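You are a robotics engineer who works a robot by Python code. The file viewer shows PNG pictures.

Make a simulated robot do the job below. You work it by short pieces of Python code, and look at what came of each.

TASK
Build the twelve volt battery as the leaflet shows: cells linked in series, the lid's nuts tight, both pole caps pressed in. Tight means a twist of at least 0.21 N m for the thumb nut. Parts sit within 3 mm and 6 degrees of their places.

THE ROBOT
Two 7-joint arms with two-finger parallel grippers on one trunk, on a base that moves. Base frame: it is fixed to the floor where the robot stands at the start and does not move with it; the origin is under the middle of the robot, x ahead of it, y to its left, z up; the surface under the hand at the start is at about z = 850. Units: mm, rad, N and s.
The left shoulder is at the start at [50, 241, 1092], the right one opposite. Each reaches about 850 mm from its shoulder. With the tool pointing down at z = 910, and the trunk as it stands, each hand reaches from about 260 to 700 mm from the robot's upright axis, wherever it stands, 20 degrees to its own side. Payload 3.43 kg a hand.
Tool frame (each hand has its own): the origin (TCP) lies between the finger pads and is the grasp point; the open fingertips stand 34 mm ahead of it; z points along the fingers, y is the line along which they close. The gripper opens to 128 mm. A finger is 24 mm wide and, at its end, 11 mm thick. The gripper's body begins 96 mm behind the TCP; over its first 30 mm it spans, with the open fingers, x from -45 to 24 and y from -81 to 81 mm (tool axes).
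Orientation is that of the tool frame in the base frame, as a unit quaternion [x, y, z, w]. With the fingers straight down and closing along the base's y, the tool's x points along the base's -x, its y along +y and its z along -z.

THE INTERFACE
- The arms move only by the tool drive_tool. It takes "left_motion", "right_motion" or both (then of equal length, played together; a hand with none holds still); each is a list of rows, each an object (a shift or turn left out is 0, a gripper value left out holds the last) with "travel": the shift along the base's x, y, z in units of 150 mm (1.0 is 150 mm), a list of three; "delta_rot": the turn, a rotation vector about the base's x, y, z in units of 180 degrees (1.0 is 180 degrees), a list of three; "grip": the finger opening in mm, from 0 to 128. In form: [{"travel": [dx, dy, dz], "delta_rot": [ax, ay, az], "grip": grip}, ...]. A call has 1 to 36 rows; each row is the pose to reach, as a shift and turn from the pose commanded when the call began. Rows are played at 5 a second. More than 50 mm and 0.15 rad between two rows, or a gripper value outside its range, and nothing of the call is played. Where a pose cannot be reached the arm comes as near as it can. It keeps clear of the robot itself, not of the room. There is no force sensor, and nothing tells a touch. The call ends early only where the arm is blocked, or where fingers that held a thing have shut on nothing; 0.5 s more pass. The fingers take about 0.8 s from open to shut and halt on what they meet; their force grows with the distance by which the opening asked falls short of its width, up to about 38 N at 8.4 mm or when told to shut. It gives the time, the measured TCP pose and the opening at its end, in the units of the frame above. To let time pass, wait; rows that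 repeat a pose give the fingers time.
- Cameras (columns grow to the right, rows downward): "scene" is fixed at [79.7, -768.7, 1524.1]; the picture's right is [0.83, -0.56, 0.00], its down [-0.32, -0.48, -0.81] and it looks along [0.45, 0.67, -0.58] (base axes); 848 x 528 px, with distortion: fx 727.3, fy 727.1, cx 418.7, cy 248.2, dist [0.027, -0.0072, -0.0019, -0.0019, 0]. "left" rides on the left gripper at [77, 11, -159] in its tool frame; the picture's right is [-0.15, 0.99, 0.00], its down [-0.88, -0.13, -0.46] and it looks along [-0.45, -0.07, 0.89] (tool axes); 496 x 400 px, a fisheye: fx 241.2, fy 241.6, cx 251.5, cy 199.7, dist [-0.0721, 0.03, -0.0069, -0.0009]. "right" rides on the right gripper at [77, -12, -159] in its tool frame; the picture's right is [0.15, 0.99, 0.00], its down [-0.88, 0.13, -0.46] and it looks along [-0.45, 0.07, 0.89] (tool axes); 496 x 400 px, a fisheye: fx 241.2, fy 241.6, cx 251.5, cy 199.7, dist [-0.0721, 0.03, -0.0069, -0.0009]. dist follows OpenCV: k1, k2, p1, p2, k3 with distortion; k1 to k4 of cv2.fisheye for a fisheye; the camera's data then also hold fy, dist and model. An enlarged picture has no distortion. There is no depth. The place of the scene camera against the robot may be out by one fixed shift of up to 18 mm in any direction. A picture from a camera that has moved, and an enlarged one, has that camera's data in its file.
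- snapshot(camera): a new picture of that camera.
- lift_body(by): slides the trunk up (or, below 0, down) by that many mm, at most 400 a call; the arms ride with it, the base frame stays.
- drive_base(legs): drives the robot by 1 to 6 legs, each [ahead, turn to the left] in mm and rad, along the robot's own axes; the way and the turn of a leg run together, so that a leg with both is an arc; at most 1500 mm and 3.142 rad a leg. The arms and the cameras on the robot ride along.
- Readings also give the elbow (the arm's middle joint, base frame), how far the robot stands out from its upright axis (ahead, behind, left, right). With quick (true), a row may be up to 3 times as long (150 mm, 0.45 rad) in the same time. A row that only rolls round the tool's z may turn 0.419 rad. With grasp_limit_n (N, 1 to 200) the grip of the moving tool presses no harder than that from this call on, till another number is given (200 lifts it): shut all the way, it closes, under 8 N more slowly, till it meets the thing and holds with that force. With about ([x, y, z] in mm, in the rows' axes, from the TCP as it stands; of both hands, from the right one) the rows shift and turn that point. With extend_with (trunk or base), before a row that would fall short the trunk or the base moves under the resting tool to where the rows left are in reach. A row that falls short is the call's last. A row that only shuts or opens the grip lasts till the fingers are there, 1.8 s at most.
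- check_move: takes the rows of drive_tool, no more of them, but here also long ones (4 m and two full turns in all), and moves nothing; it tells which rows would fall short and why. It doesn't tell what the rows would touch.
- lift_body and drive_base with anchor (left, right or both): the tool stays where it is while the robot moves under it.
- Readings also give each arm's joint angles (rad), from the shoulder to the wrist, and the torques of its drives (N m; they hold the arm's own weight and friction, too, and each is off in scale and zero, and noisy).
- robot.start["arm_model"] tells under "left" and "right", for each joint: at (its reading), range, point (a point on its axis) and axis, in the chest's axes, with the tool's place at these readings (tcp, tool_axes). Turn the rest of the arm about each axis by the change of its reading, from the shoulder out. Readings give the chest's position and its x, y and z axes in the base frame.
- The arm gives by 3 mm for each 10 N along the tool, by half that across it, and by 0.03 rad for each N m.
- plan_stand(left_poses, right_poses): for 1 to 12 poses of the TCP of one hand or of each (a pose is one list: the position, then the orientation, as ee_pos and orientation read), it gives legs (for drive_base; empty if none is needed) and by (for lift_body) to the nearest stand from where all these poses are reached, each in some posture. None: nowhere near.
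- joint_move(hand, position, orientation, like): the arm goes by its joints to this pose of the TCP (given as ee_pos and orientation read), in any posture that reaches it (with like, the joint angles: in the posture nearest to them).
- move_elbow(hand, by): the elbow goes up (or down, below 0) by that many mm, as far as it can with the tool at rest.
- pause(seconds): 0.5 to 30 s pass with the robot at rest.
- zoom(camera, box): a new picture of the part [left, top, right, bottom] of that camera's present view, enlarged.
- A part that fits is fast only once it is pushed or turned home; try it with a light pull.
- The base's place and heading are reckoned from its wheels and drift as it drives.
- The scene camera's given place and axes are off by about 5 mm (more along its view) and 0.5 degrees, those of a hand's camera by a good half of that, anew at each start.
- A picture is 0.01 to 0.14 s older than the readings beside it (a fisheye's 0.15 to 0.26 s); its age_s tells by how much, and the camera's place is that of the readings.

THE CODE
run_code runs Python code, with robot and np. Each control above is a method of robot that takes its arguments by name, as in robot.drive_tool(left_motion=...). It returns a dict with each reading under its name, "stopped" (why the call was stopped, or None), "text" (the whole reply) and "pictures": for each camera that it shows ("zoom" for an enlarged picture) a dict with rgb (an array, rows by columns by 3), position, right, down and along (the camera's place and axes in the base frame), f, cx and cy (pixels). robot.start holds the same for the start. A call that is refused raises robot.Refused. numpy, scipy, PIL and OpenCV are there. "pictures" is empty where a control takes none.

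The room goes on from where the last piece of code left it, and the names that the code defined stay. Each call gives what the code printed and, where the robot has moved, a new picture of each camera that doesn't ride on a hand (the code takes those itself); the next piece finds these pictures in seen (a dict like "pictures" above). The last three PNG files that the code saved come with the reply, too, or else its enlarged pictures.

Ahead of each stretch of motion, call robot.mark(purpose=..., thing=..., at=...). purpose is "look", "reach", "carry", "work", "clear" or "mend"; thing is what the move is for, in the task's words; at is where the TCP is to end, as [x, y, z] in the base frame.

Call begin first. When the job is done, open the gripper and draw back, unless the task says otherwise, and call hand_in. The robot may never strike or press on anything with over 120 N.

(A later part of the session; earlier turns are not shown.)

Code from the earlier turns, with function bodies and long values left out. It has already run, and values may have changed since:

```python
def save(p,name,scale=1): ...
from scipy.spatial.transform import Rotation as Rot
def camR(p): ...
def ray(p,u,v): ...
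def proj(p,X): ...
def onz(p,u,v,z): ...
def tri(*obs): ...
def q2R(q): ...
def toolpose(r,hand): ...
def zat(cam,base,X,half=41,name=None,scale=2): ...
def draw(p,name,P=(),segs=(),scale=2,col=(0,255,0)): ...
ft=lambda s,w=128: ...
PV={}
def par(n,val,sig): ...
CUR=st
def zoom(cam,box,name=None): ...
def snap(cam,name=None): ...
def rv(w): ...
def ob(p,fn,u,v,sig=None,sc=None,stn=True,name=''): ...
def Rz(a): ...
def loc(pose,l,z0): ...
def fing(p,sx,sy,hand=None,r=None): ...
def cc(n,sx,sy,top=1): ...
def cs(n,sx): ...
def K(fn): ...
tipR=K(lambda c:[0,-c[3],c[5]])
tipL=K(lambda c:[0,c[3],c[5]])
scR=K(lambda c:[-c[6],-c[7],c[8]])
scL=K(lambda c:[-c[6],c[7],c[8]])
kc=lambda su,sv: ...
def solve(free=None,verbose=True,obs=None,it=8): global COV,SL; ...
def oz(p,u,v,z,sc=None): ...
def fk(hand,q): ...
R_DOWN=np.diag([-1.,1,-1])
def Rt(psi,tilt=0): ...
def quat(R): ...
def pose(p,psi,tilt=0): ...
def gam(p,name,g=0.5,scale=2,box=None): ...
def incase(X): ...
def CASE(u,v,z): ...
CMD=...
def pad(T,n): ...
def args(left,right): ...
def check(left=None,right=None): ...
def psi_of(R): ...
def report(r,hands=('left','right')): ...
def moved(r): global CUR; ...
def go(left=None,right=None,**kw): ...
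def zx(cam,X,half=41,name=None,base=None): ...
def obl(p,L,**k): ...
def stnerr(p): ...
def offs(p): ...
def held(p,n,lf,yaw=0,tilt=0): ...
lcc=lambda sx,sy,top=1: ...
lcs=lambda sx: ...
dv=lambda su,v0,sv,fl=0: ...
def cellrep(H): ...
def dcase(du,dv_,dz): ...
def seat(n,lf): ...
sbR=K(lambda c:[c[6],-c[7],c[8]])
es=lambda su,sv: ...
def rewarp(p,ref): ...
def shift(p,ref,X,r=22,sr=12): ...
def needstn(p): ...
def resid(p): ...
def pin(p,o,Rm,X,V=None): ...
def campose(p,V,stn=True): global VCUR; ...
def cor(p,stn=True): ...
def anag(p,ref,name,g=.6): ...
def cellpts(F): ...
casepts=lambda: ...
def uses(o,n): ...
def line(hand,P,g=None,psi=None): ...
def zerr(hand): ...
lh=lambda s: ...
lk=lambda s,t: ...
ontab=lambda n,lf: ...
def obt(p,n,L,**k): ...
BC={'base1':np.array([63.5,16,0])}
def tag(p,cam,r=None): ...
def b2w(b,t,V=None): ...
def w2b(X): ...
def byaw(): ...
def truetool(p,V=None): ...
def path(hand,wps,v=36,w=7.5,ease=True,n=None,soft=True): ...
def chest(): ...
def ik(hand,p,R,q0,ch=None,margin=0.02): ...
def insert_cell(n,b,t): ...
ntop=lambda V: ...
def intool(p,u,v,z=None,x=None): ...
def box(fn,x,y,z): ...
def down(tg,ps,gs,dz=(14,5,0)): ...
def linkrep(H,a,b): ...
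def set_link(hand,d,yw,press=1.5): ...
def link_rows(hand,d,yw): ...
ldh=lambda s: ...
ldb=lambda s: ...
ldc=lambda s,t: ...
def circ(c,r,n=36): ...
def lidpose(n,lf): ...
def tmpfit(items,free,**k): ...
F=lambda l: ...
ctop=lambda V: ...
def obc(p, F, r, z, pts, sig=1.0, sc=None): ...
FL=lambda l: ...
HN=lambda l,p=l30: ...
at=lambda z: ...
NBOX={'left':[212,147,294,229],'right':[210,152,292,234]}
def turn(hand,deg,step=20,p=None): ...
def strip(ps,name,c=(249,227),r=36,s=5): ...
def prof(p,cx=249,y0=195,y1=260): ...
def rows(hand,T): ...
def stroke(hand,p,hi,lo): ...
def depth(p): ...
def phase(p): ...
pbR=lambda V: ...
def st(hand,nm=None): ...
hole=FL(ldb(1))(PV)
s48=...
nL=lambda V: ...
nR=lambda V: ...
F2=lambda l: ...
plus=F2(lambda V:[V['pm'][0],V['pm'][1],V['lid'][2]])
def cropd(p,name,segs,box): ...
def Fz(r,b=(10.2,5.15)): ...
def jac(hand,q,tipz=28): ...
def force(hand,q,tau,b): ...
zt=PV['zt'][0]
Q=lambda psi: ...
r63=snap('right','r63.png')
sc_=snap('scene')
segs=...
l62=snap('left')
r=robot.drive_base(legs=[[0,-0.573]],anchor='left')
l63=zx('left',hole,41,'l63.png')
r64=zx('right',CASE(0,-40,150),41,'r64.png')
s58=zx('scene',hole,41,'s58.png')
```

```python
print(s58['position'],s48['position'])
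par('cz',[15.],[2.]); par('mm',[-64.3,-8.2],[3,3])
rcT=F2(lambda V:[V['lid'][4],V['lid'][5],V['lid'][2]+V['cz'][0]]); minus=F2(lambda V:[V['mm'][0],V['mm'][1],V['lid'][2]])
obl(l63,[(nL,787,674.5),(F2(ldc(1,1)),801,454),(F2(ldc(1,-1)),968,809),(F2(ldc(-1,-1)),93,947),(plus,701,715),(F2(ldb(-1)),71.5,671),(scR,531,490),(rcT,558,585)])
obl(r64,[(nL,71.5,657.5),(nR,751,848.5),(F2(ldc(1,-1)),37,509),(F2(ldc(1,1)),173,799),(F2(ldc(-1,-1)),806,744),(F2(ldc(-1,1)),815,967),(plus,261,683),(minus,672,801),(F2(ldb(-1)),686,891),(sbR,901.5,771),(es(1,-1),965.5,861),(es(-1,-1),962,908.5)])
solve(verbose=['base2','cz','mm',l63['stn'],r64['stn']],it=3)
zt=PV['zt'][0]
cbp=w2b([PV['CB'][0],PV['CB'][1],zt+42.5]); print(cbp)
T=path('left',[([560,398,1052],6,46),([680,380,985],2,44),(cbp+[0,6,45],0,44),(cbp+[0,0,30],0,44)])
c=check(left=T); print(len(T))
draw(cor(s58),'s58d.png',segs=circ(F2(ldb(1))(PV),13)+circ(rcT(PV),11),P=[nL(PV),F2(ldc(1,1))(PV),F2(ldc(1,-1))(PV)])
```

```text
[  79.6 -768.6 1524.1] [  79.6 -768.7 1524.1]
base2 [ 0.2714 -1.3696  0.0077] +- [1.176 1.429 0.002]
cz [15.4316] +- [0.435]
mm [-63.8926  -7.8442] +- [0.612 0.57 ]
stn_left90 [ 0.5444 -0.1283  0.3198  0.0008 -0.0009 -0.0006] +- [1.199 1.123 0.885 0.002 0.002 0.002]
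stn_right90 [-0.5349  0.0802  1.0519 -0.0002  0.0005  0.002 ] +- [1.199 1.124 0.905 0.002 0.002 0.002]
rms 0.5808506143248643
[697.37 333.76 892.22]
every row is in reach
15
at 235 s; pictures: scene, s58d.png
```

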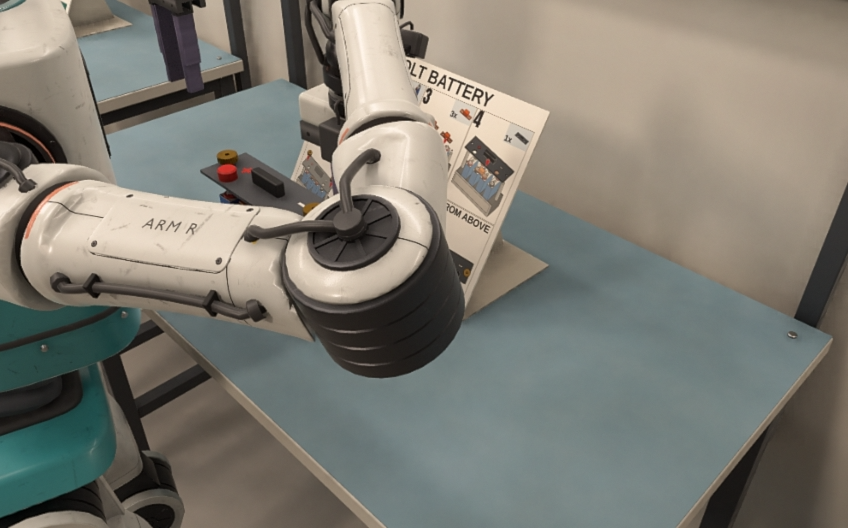

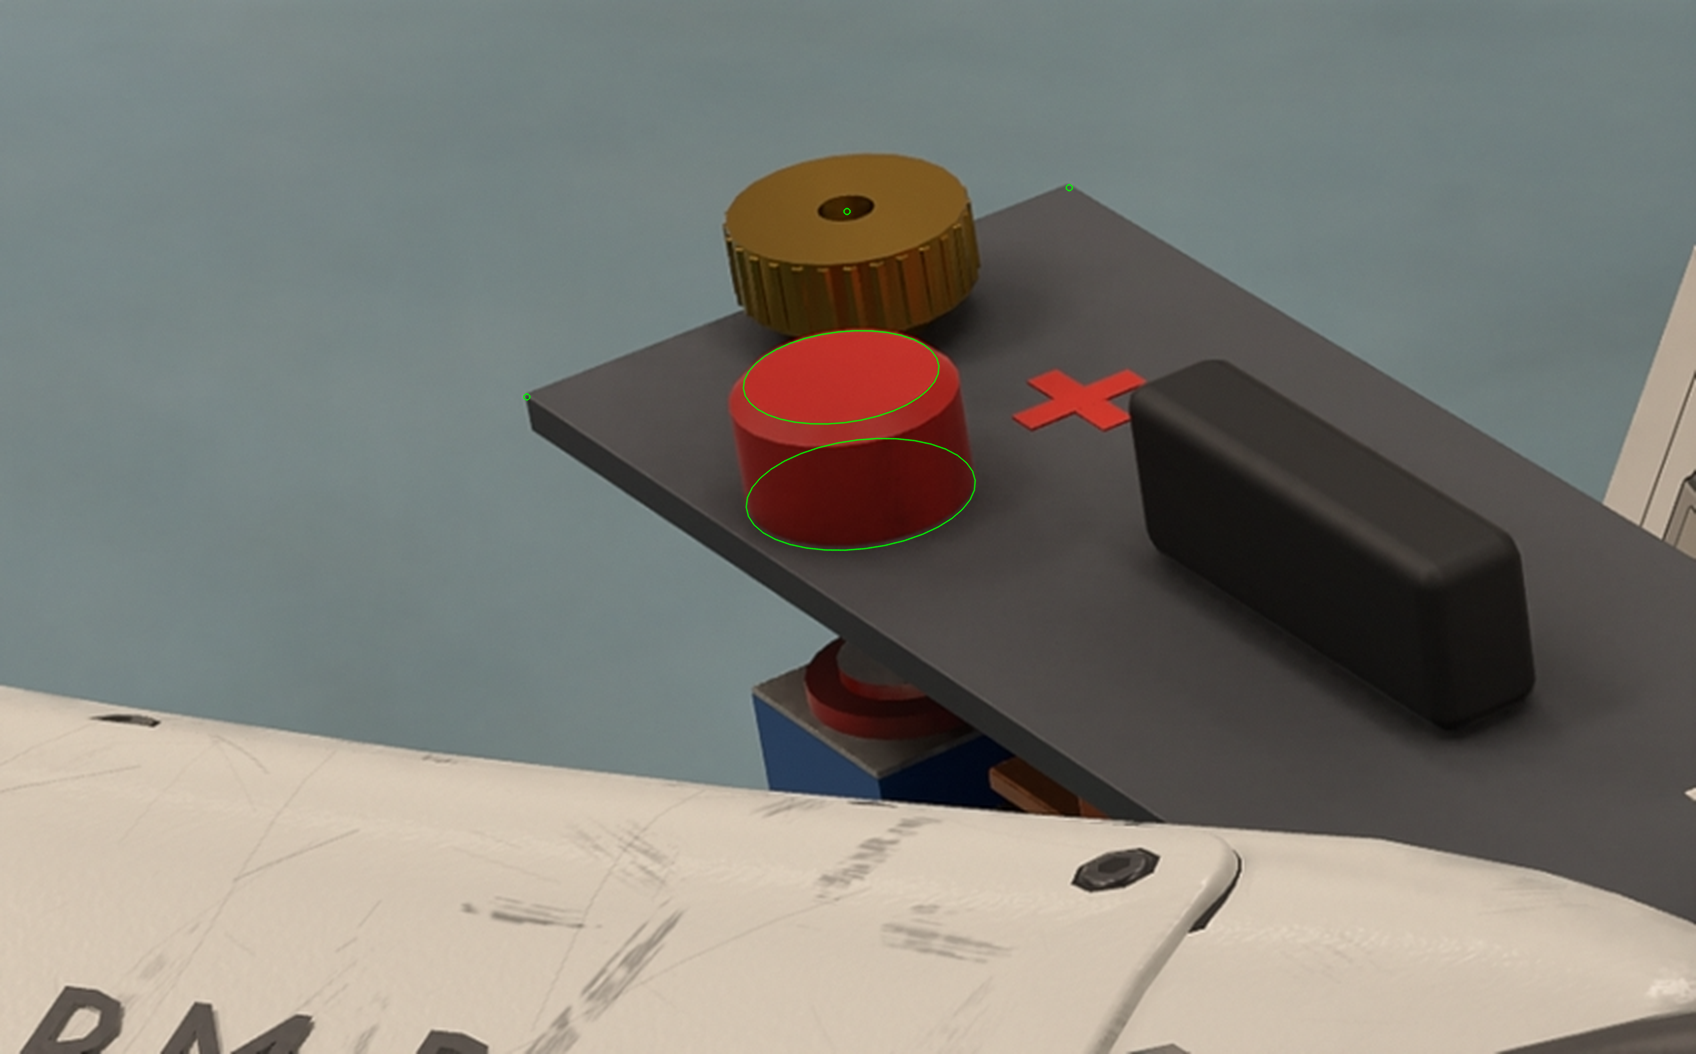

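```python
robot.mark(purpose='reach',thing='black pole cap',at=cbp.tolist())
r=go(left=T)
l64=zx('left',[PV['CB'][0],PV['CB'][1],zt+15],41,'l64.png')
l65=snap('left','l65.png')
```

```text
left pos [697.9 332.1 922.2] err [ 0.53 -1.66 -0.02] roterr(deg) [-0.11  0.23 -0.34] w 44.8 
   q [1.478, 0.66, -1.587, 0.853, -1.576, 1.473, -2.855] tau [10.61, 2.5, 4.24, 0.1, -0.18, -0.09, -0.05] elbow [407.4, 399.5, 1188.2]
clock 238.0 stopped None chest [61.5, 15.2, 1212.5] base [64.8, 12.7, -0.098]
at 238 s; pictures: scene, l64.png, l65.png
```

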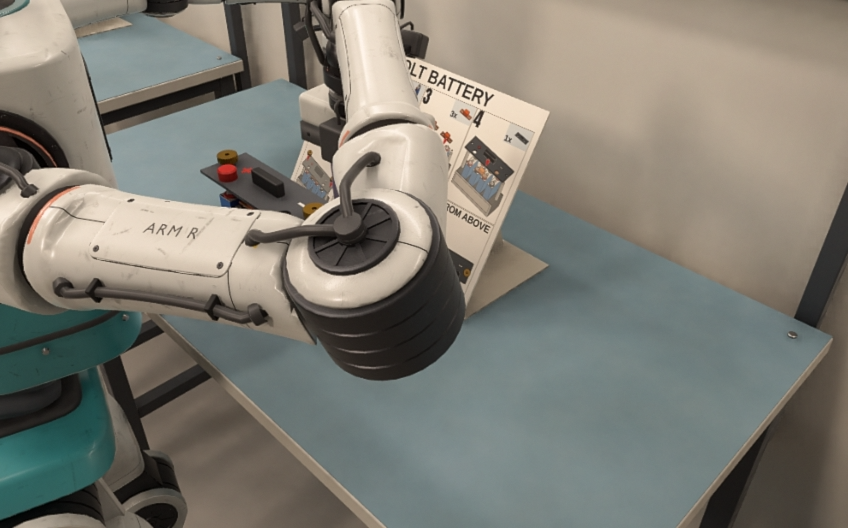

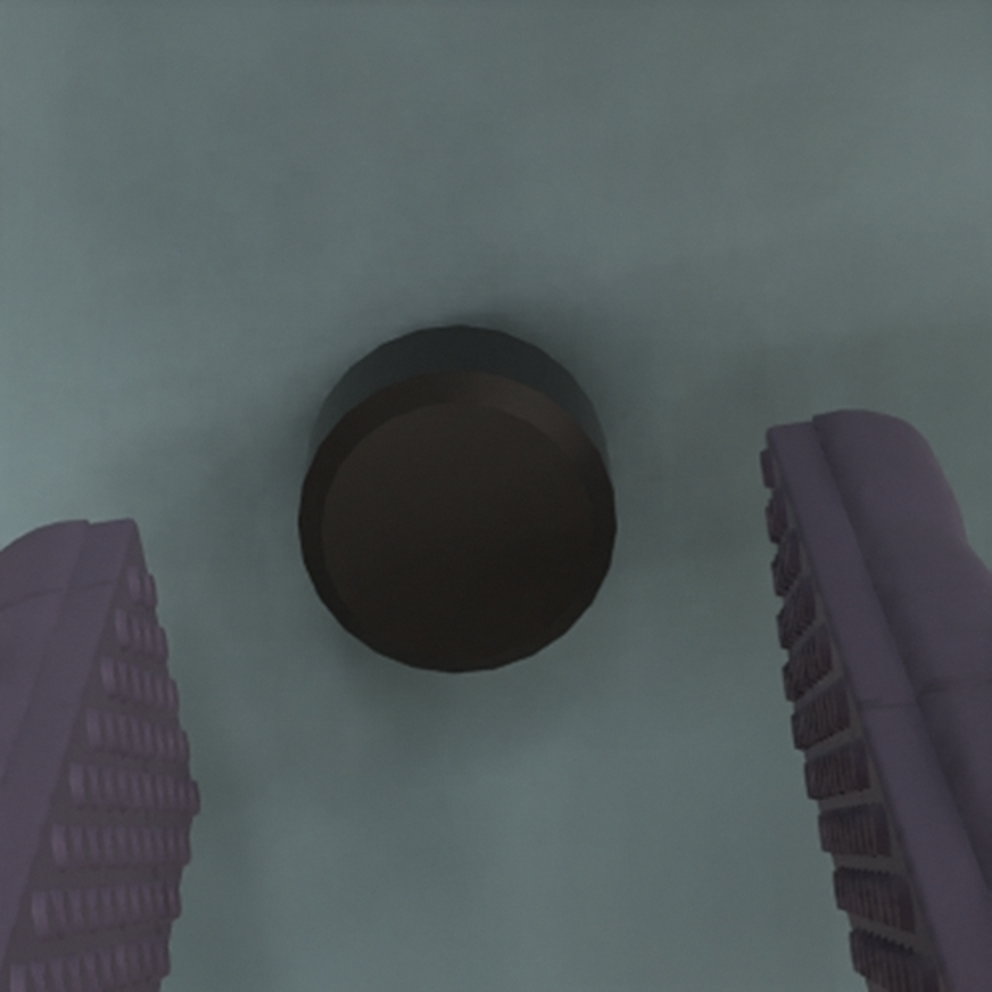

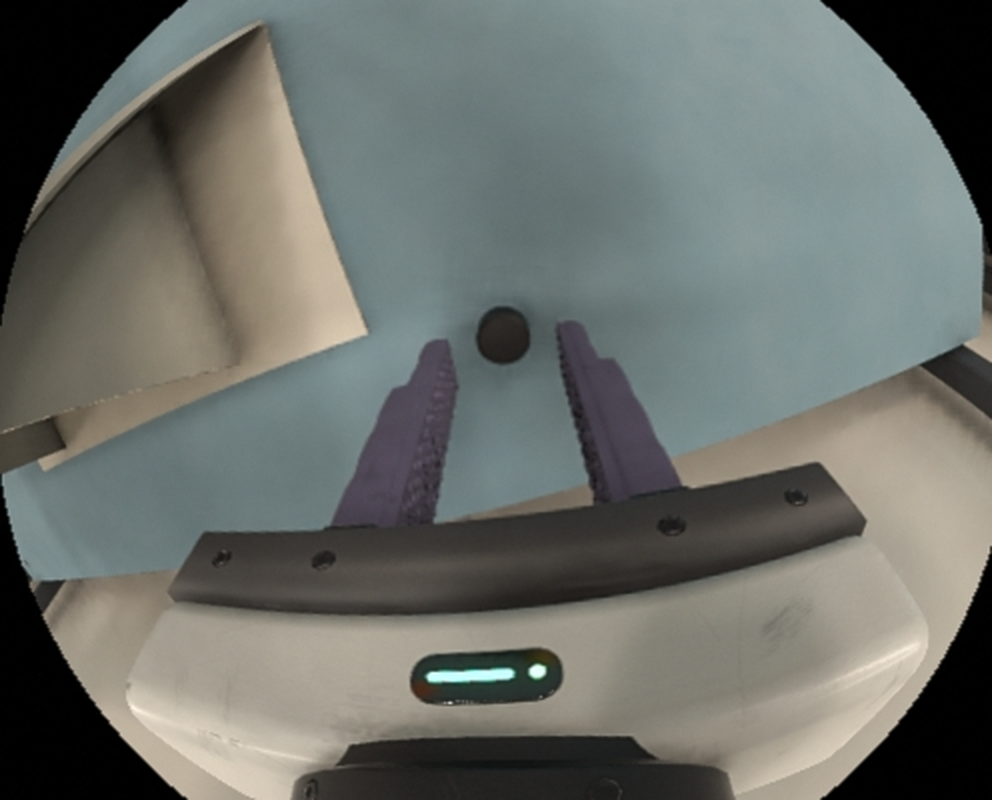

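```python
obt(l64,'CB',[(ctop,458,532)])
solve(verbose=['CB','base2',l64['stn']],it=3)
zt=PV['zt'][0]
X=np.array([PV['CB'][0],PV['CB'][1],zt+42.5])
tg=CMD['left']['p']+(X-truetool(l64)[0]); print(tg,w2b(X),intool(l64,458,532,z=truetool(l64)[0][2]-zt-20.4))
T=down(tg,1,(43,41,40,40),dz=(21,10,3,0))
c=check(left=T)
if 'every row is in reach' in c['text'] and np.linalg.norm((tg-CMD['left']['p'])[:2])<5:
    robot.mark(purpose='reach',thing='black pole cap',at=tg.tolist())
    r=go(left=T,grasp_limit_n=200)
    l66=zoom('left',NBOX['left'],'l66.png'); ZG=r['left_ee_pos'][2]-zt; print(ZG)
```

```text
CB [694.8666 336.8657   0.    ] +- [1.066 0.844 0.001]
base2 [ 0.4563 -0.9122  0.0085] +- [1.064 1.38  0.002]
stn_left91 [ 0.3079  1.3323  0.037   0.0003 -0.0001 -0.    ] +- [1.121 1.071 1.458 0.003 0.003 0.003]
rms 0.5804514310429549
[696.31 332.74 892.21] [697.15 332.42 892.23] [ 0.83 -0.94 52.11]
every row is in reach
left pos [696.3 331.  891.3] err [-0.01 -1.74 -0.91] roterr(deg) [ 0.11  0.12 -0.2 ] w 24.3 
   q [1.426, 0.646, -1.59, 0.829, -1.583, 1.417, -2.845] tau [10.72, 2.15, 3.81, 0.0, -0.09, 0.0, -0.08] elbow [405.5, 395.5, 1176.7]
clock 239.8 stopped None chest [61.5, 15.3, 1212.5] base [64.8, 12.7, -0.098]
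41.573064398933184
at 240 s; pictures: scene, l66.png
```

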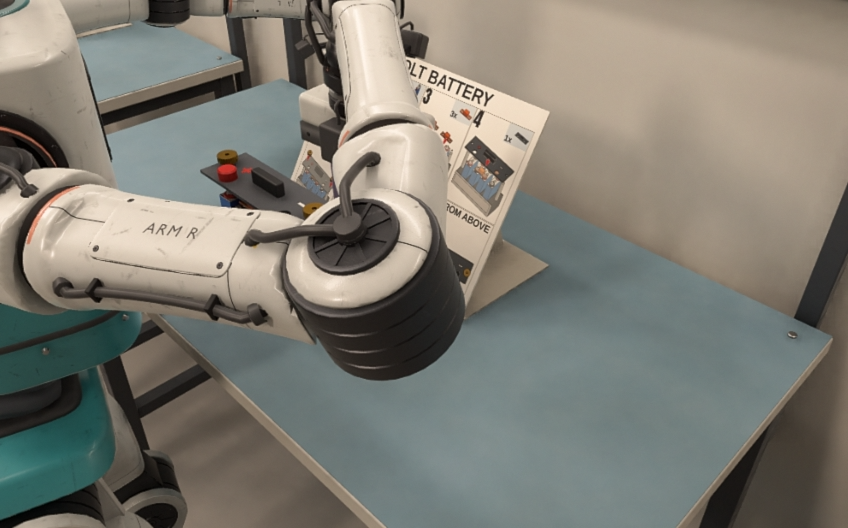

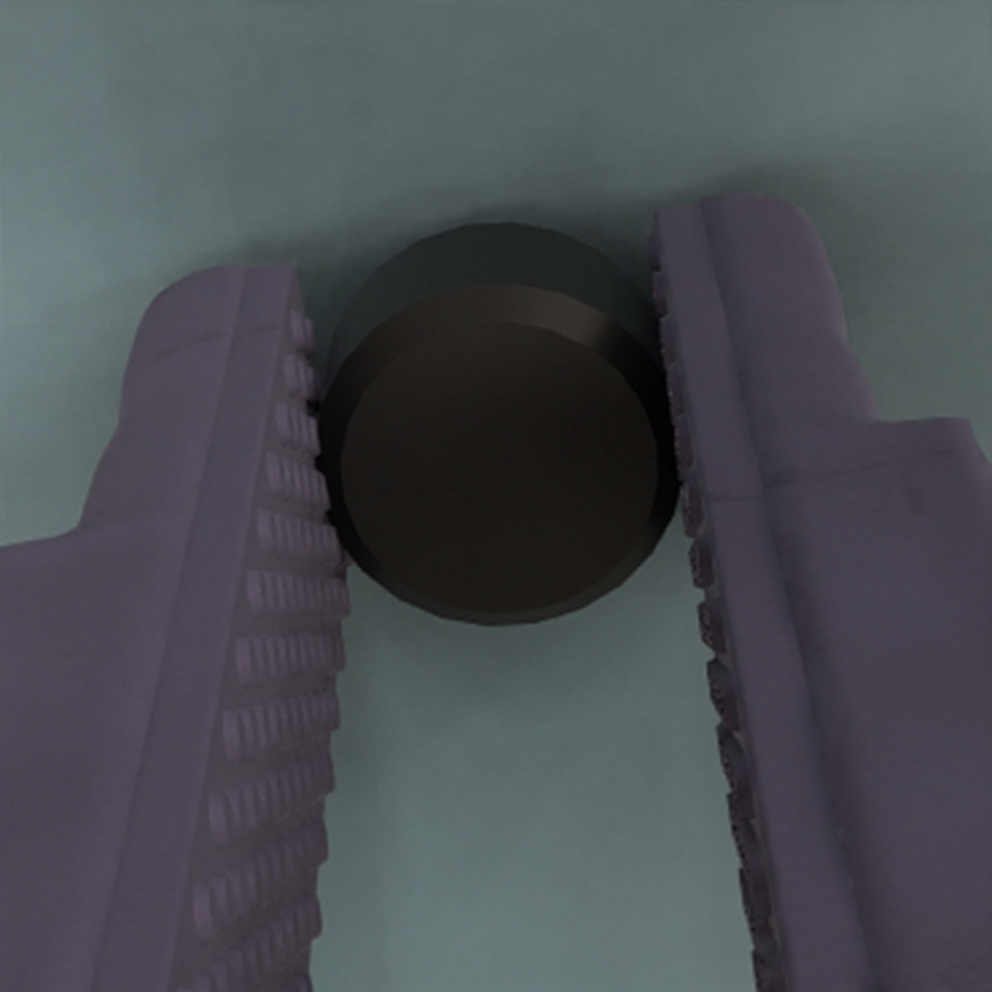

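```python
p0=CMD['left']['p'].copy(); HB=F2(ldb(-1))(PV); hov=w2b(HB)+[-.3,.8,ZG+8]
T=path('left',[(p0+[-4,10,38],1,0),([660,385,1000],1,0),([545,385,1070],-4,0),([440,230,1092],-28,0),(hov+[5,36,38],-56,0),(hov+[0,0,7],-59,0),(hov,-59,0)])
T=np.vstack([T,T[-1]]); print(len(T))
c=check(left=T)
if 'every row is in reach' in c['text']:
    robot.mark(purpose='carry',thing='black pole cap',at=hov.tolist())
    r=go(left=T); BL=[r['left_joint torques']]
    l67=zoom('left',NBOX['left'],'l67.png')
    l68=zoom('left',[235,75,317,157],'l68.png')
    r65=zx('right',CASE(0,-40,150),41,'r65.png')
```

```text
25
every row is in reach
left pos [ 394.1  -18.  1047.6] err [ 0.63 -1.58 -1.23] roterr(deg) [0.17 0.3  0.02] w 24.3 
   q [1.73, 0.25, -1.499, 1.932, -1.384, 1.621, -2.382] tau [8.1, 1.36, 5.62, -1.78, -0.13, -0.03, -0.16] elbow [439.4, 276.8, 1267.6]
clock 244.9 stopped None chest [61.5, 15.4, 1217.0] base [64.8, 12.7, -0.098]
at 245 s; pictures: scene, l67.png, l68.png, r65.png
```

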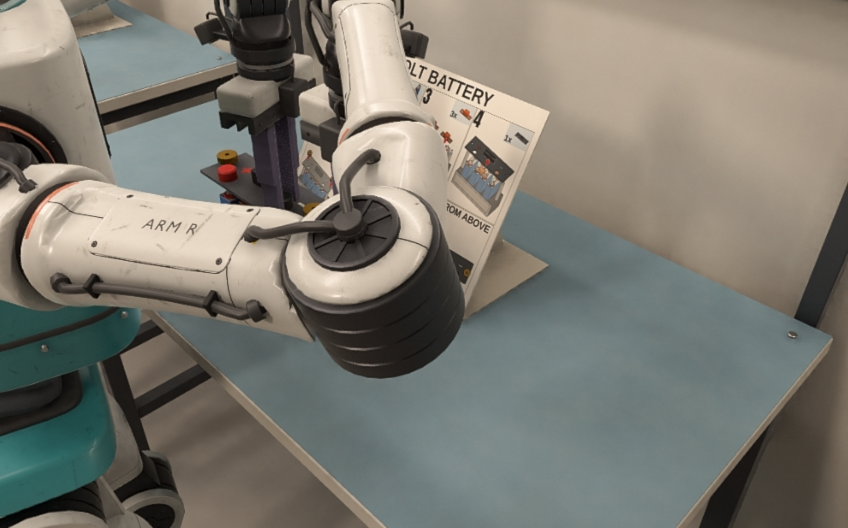

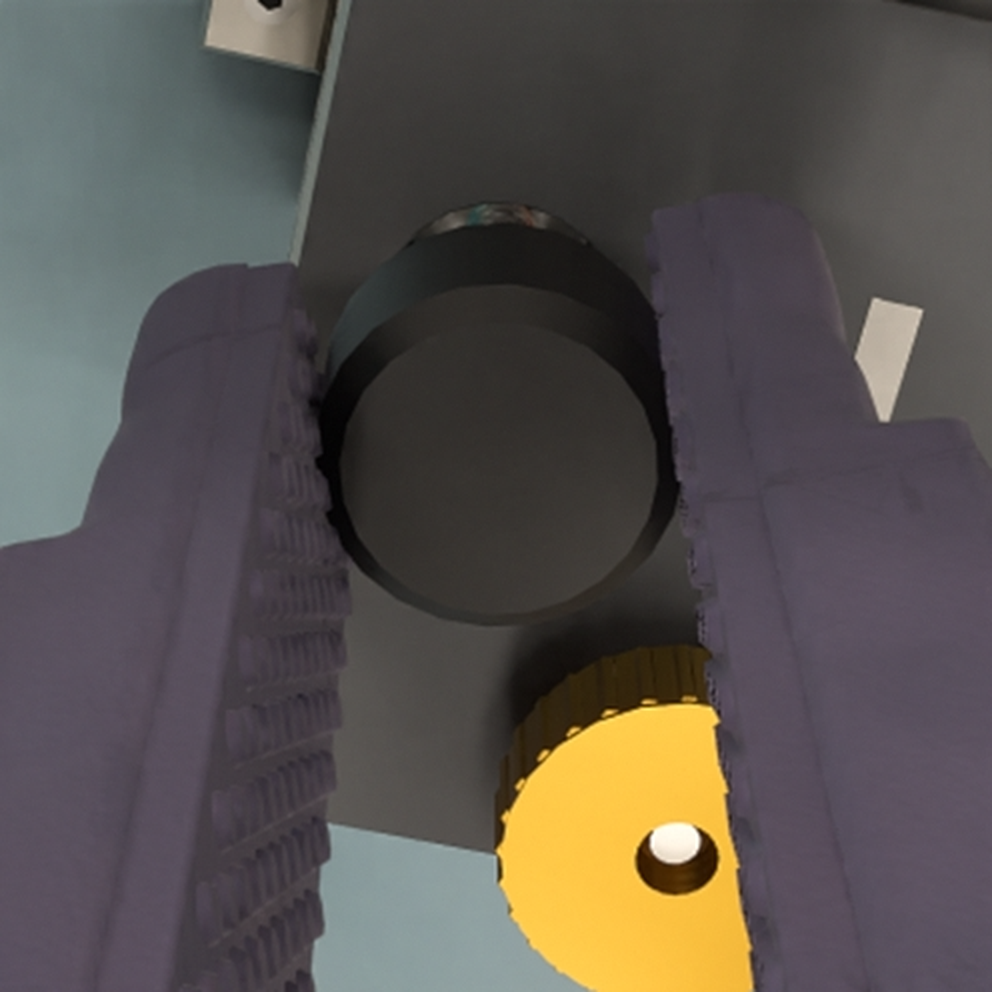

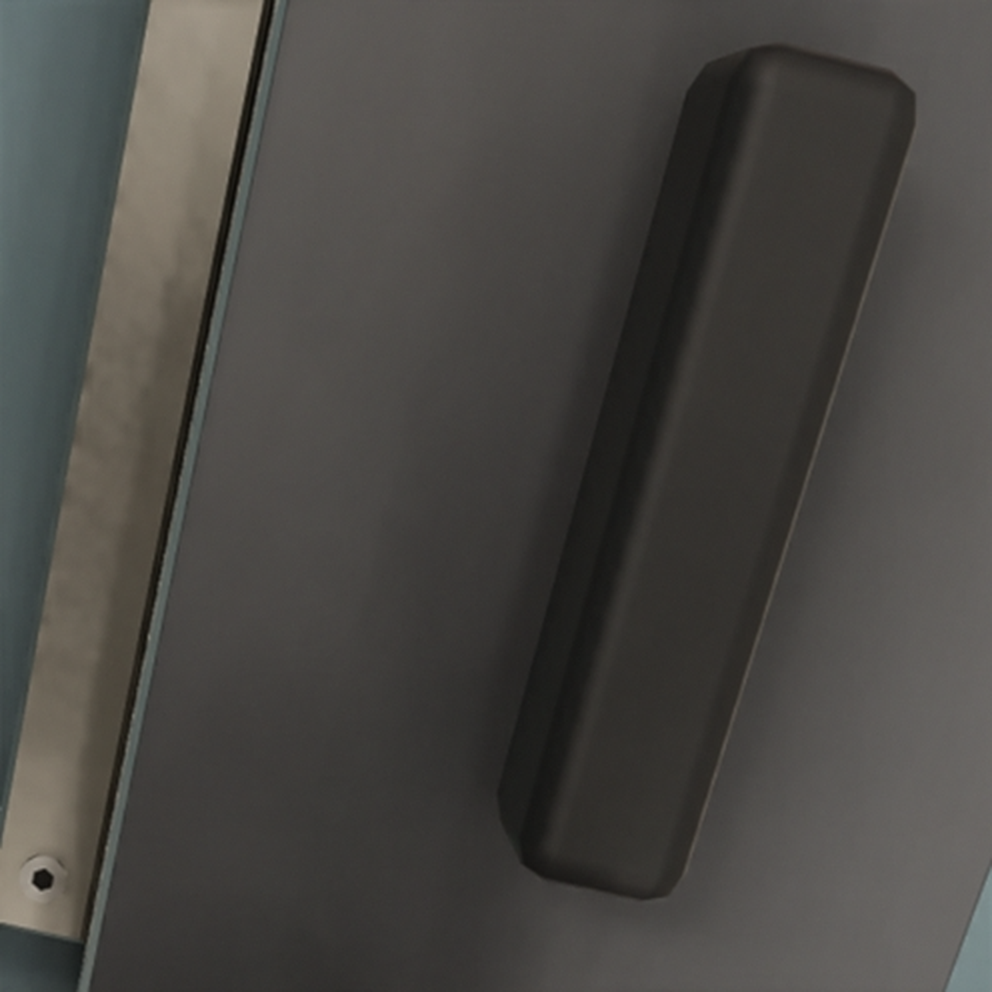

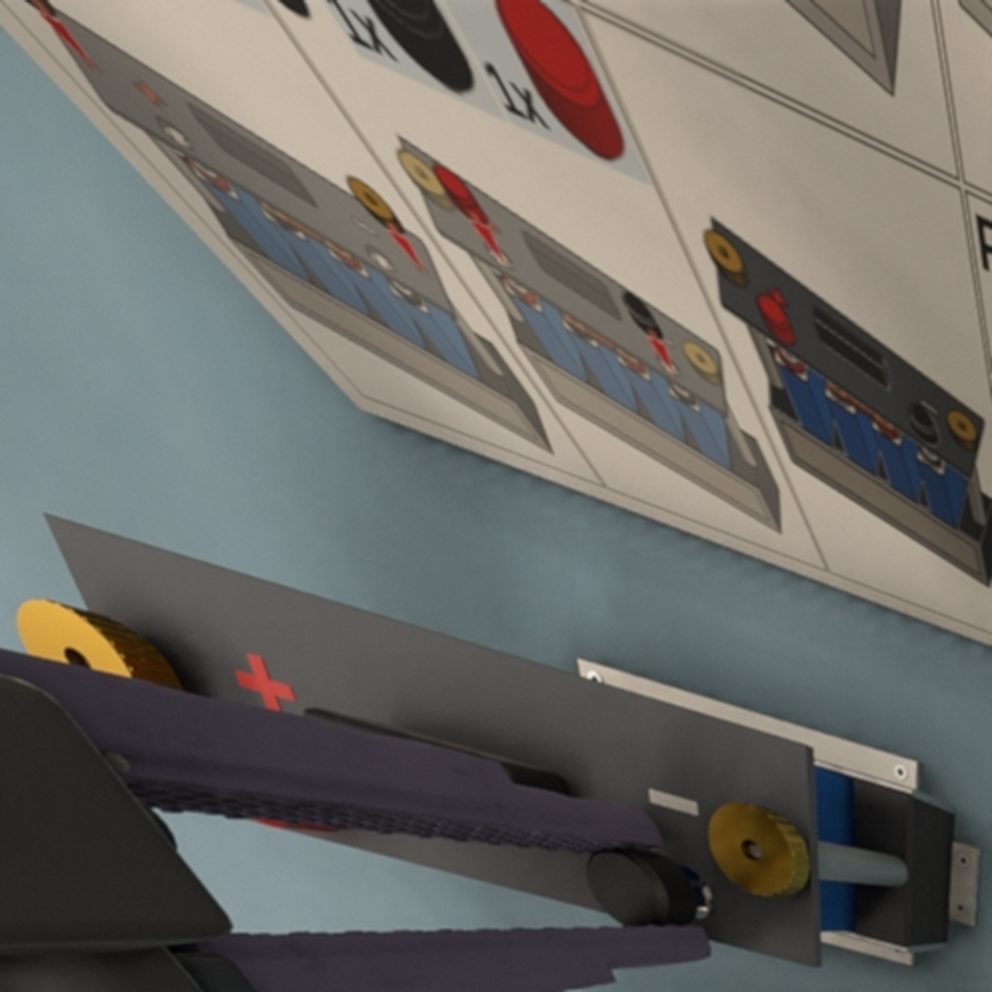

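```python
l69=zx('left',CASE(-10,80,150),41,'l69.png')
r66=zx('right',HB+[0,0,10],20,'r66.png')
```

```text
at 245 s; pictures: l69.png, r66.png
```

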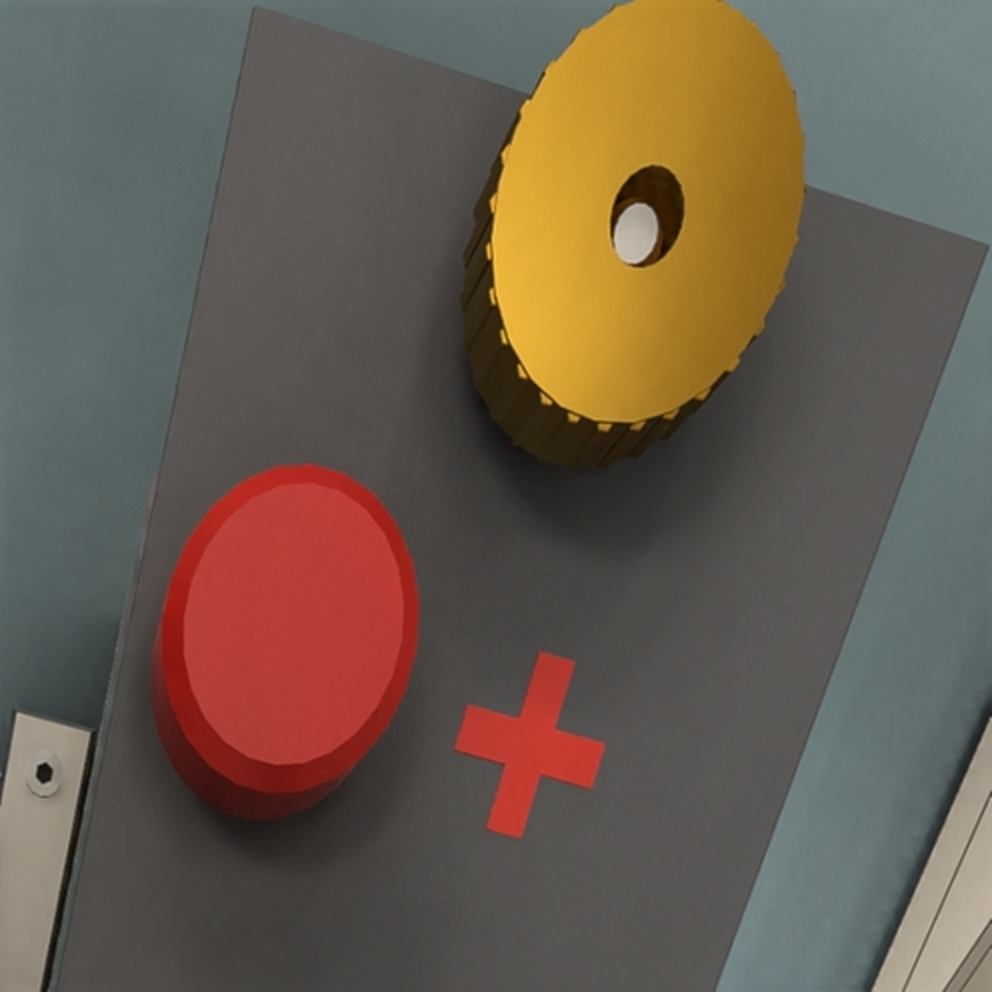

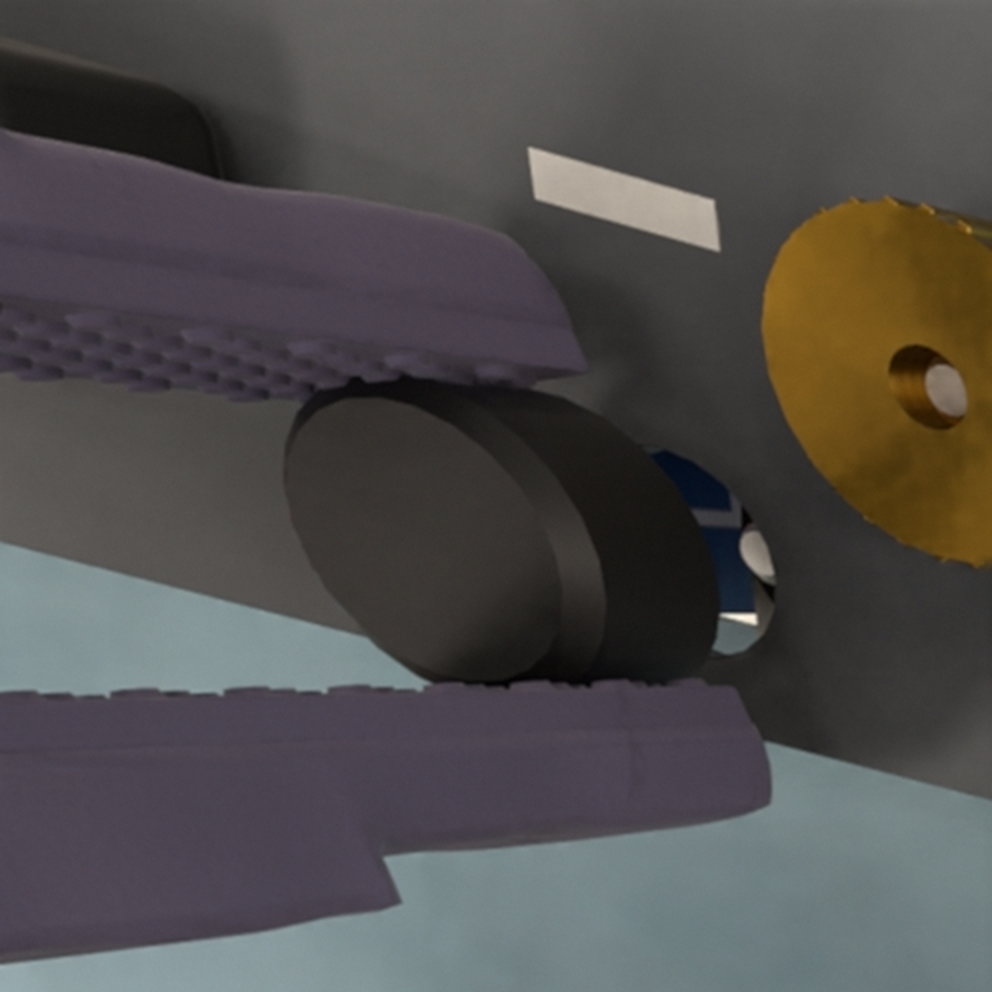

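```python
par('hCB',[0,0,-41.8,0,0,0],[.4,1.5,1.0,.01,.005,.0001]); cT=held(l67,'hCB',ctop)
obl(l67,[(cT,500,468.5),(nR,677,858),(tipR,675,843)])
obl(l68,[(scR,42.5,879)])
obl(l69,[(nL,647.5,216),(tipL,636,233),(F2(ldc(1,1)),255,7),(F2(ldc(1,-1)),988,246),(plus,530.5,746),(scL,44.5,773),(rcT,293.5,626)])
obl(r65,[(nR,751.5,849.5),(F2(ldc(1,-1)),44,513),(F2(ldc(-1,-1)),806,745),(F2(ldc(-1,1)),815,966),(plus,265.5,686),(minus,673,802),(sbR,900.5,771.5),(es(1,-1),963.5,860),(es(-1,-1),960,907)])
obl(r66,[(cT,422,537),(minus,624.5,199.5),(nR,928,387),(tipR,945.5,391)])
solve(verbose=['hCB','cap','cz','LP2',l67['stn'],r65['stn']],it=3)
cb=held(l67,'hCB',lambda V:[0,0,0])(PV); HB=F2(ldb(-1))(PV)
print('cap bottom - hole',cb-HB,offs(l67))
draw(cor(l67),'l67d.png',segs=circ(HB,9.35)+circ(cT(PV),11)+circ(cb+[0,0,5],13))
draw(cor(r66),'r66d.png',segs=circ(HB,9.35)+circ(cT(PV),11)+circ(cb+[0,0,5],13))
```

```text
cap [20.6558] +- [0.453]
LP2 [ -0.7802   0.3963 144.7283  -0.0003   0.001    0.0003] +- [0.1   0.103 0.26  0.001 0.002 0.001]
cz [15.4255] +- [0.325]
hCB [  0.1728  -0.4853 -41.2672   0.0004   0.0006   0.    ] +- [0.156 0.307 0.584 0.01  0.005 0.   ]
stn_left93 [ 0.0171  0.2767  0.0561  0.0027 -0.001  -0.0006] +- [0.734 0.731 0.414 0.002 0.002 0.002]
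stn_right93 [-0.0057  0.2107  1.1149  0.0002 -0.0005  0.0013] +- [0.851 0.771 0.872 0.002 0.002 0.002]
rms 0.5783730488940503
cap bottom - hole [ 0.59 -0.46  7.29] (array([ 1.44,  0.77, -1.17]), array([0.32, 0.24, 0.5 ]))
at 245 s; pictures: l67d.png, r66d.png
```

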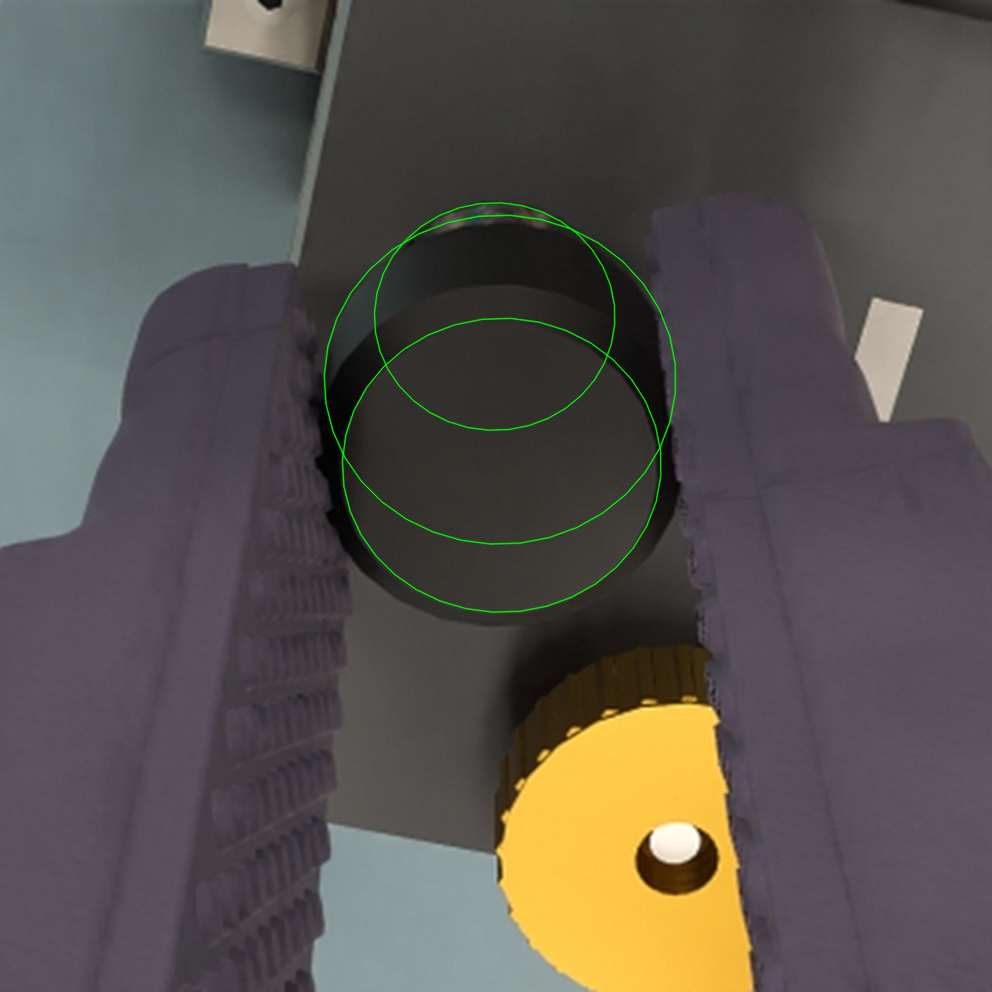

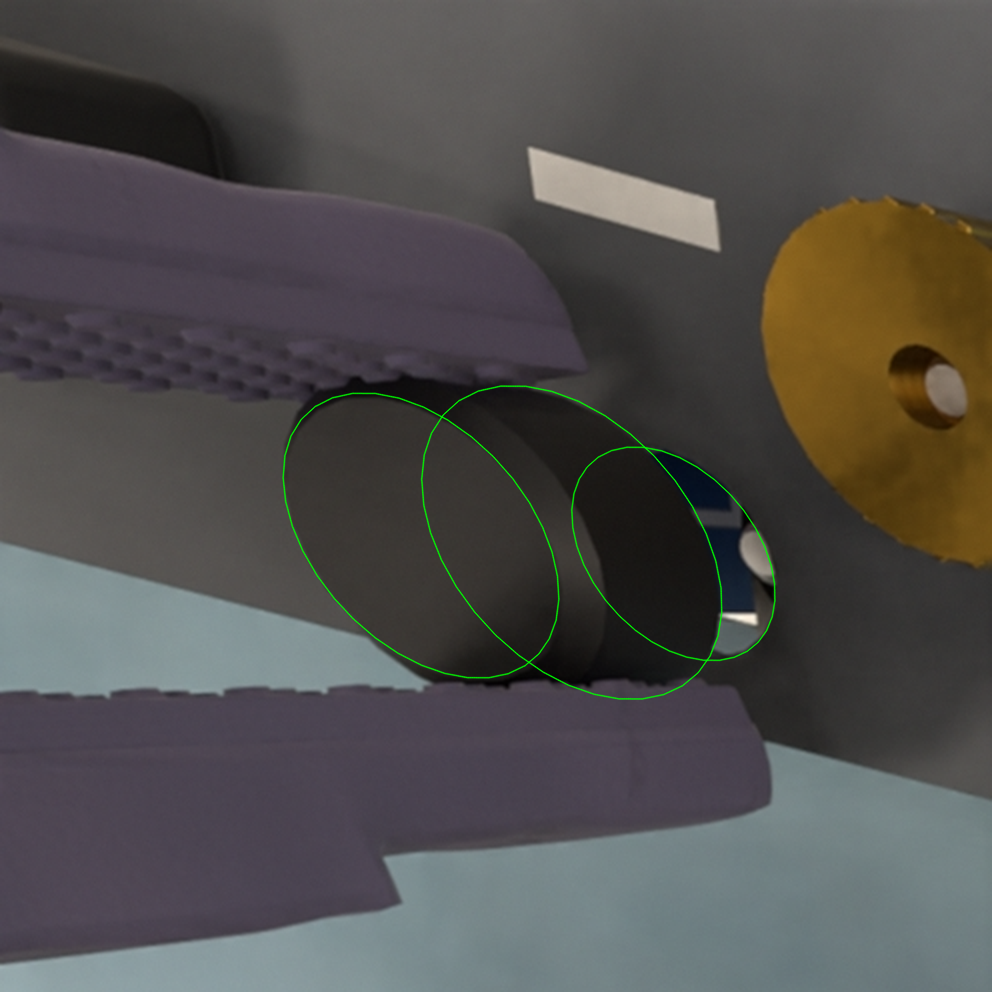

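```python
P2=CMD['left']['p']+[-.55,.55,0]; Z2=CUR['left_ee_pos'][2]; BLm=np.mean(BL,0)
FF=lambda r: print('>>> F',force('left',r['left_joint angles'],r['left_joint torques'],BLm),'sunk',round(Z2-r['left_ee_pos'][2],2),'cmd',round(P2[2]-CMD['left']['p'][2],2))
robot.mark(purpose='carry',thing='black pole cap',at=(P2+[0,0,-12.5]).tolist())
r=go(left=line('left',[P2+[0,0,z] for z in (-3,-6.5,-9.5,-12)])); FF(r)
if Z2-r['left_ee_pos'][2]>9.3:
    robot.mark(purpose='work',thing='black pole cap',at=(P2+[0,0,-12.5]).tolist())
    r=go(left=line('left',[P2+[0,0,z] for z in (-15,-19,-22.5,-24.2,-24.5)])); FF(r)
l70=zoom('left',NBOX['left'],'l70.png')
r67=zx('right',HB+[0,0,10],20,'r67.png')
```

```text
left pos [ 392.6  -17.5 1036.4] err [-0.32 -1.63 -0.43] roterr(deg) [0.11 0.2  0.02] w 24.3 
   q [1.71, 0.255, -1.517, 1.95, -1.408, 1.606, -2.374] tau [7.92, 2.17, 5.54, -0.63, 0.11, -0.09, -0.05] elbow [439.9, 280.1, 1260.8]
clock 246.1 stopped None chest [61.6, 15.3, 1217.0] base [64.8, 12.7, -0.098]
>>> F [-1.5  0.4 -0.3] sunk 11.2 cmd 12.0
left pos [ 393.2  -17.3 1035.2] err [ 0.28 -1.43 10.87] roterr(deg) [ 0.04 -0.16  0.08] w 24.3 
   q [1.705, 0.257, -1.518, 1.948, -1.417, 1.602, -2.375] tau [3.1, -0.88, -0.25, 0.38, -0.04, -0.42, -0.08] elbow [439.6, 280.8, 1258.5]
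clock 247.1 stopped None chest [61.5, 15.3, 1216.9] base [64.8, 12.7, -0.098]
>>> F [ -1.7  -1.4 -20.2] sunk 12.4 cmd 24.5
at 247 s; pictures: scene, l70.png, r67.png
```

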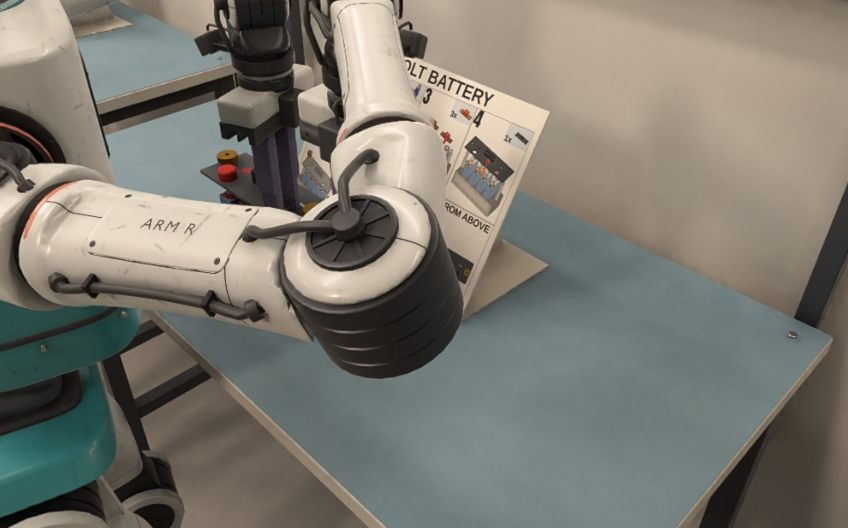

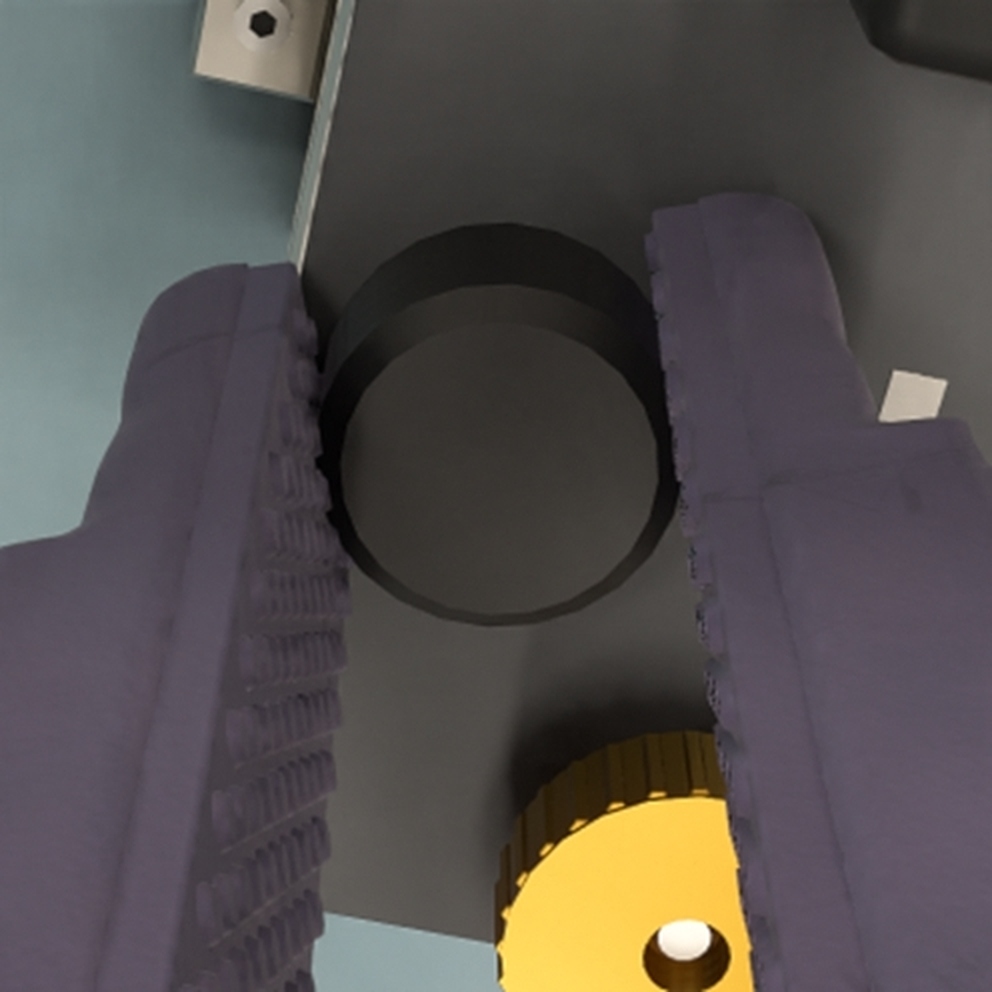

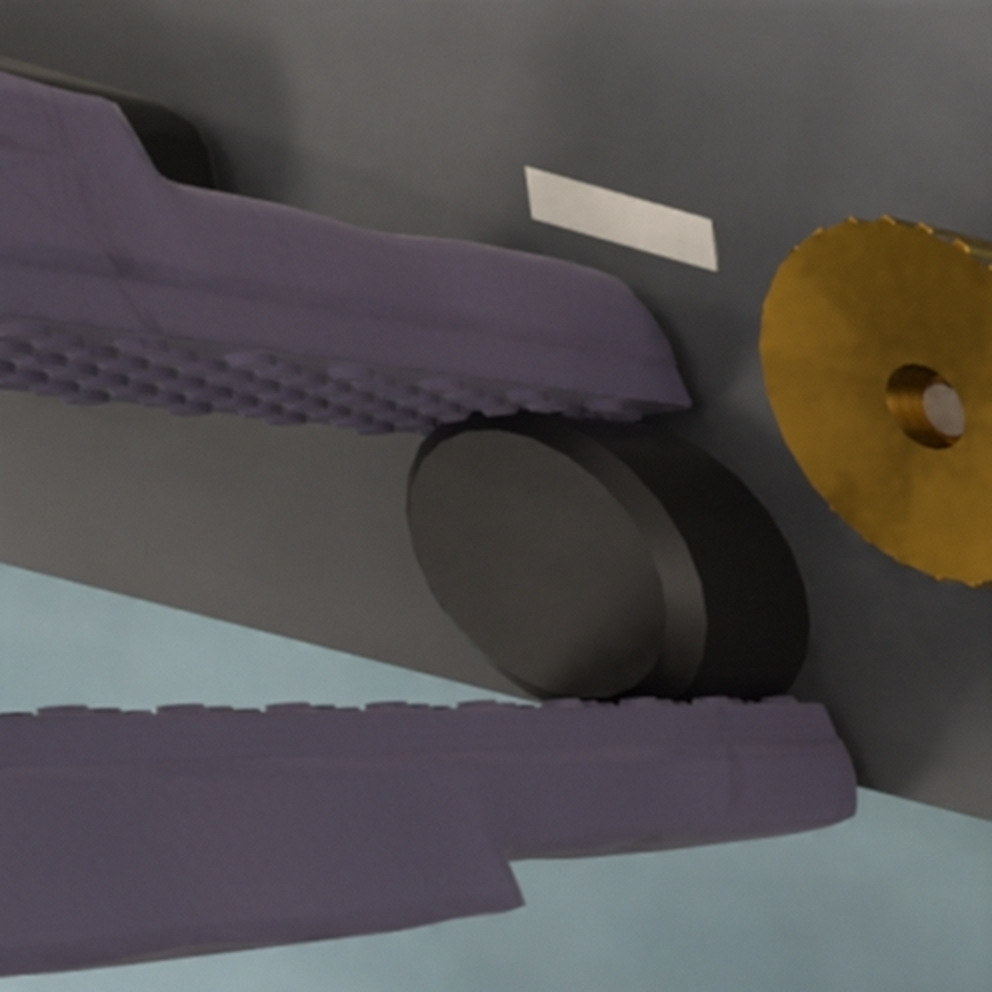

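```python
robot.mark(purpose='work',thing='black pole cap',at=(P2+[0,0,-10.9]).tolist())
r=go(left=line('left',[P2+[0,0,z] for z in (-16.5,-12.6)])); FF(r)
r=go(left=line('left',[P2+[.1,0,z] for z in (-12.4,-12,-11.3,-10.9)]),grasp_limit_n=2.2); FF(r)
l71=zoom('left',NBOX['left'],'l71.png')
r68=zx('right',HB+[0,0,10],20,'r68.png')
```

```text
left pos [ 393.2  -17.4 1035.2] err [ 0.28 -1.53 -1.03] roterr(deg) [0.21 0.14 0.08] w 24.3 
   q [1.707, 0.255, -1.517, 1.95, -1.414, 1.606, -2.372] tau [8.35, 1.34, 7.0, 0.01, 0.39, -0.27, -0.09] elbow [440.6, 278.5, 1259.7]
clock 247.7 stopped None chest [61.2, 15.0, 1216.6] base [64.8, 12.7, -0.098]
>>> F [-3.1 -0.1  3.4] sunk 12.4 cmd 12.6
left pos [ 392.9  -16.7 1034.1] err [-0.12 -0.83 -3.83] roterr(deg) [-0.1   0.06 -0.33] w 25.1 
   q [1.707, 0.258, -1.515, 1.955, -1.415, 1.604, -2.375] tau [8.86, 2.04, 6.76, -0.57, 0.35, 0.1, -0.14] elbow [442.2, 283.7, 1259.9]
clock 249.3 stopped None chest [62.6, 15.3, 1216.3] base [64.8, 12.7, -0.098]
>>> F [-2.2  1.3  4.2] sunk 13.5 cmd 10.9
at 249 s; pictures: scene, l71.png, r68.png
```

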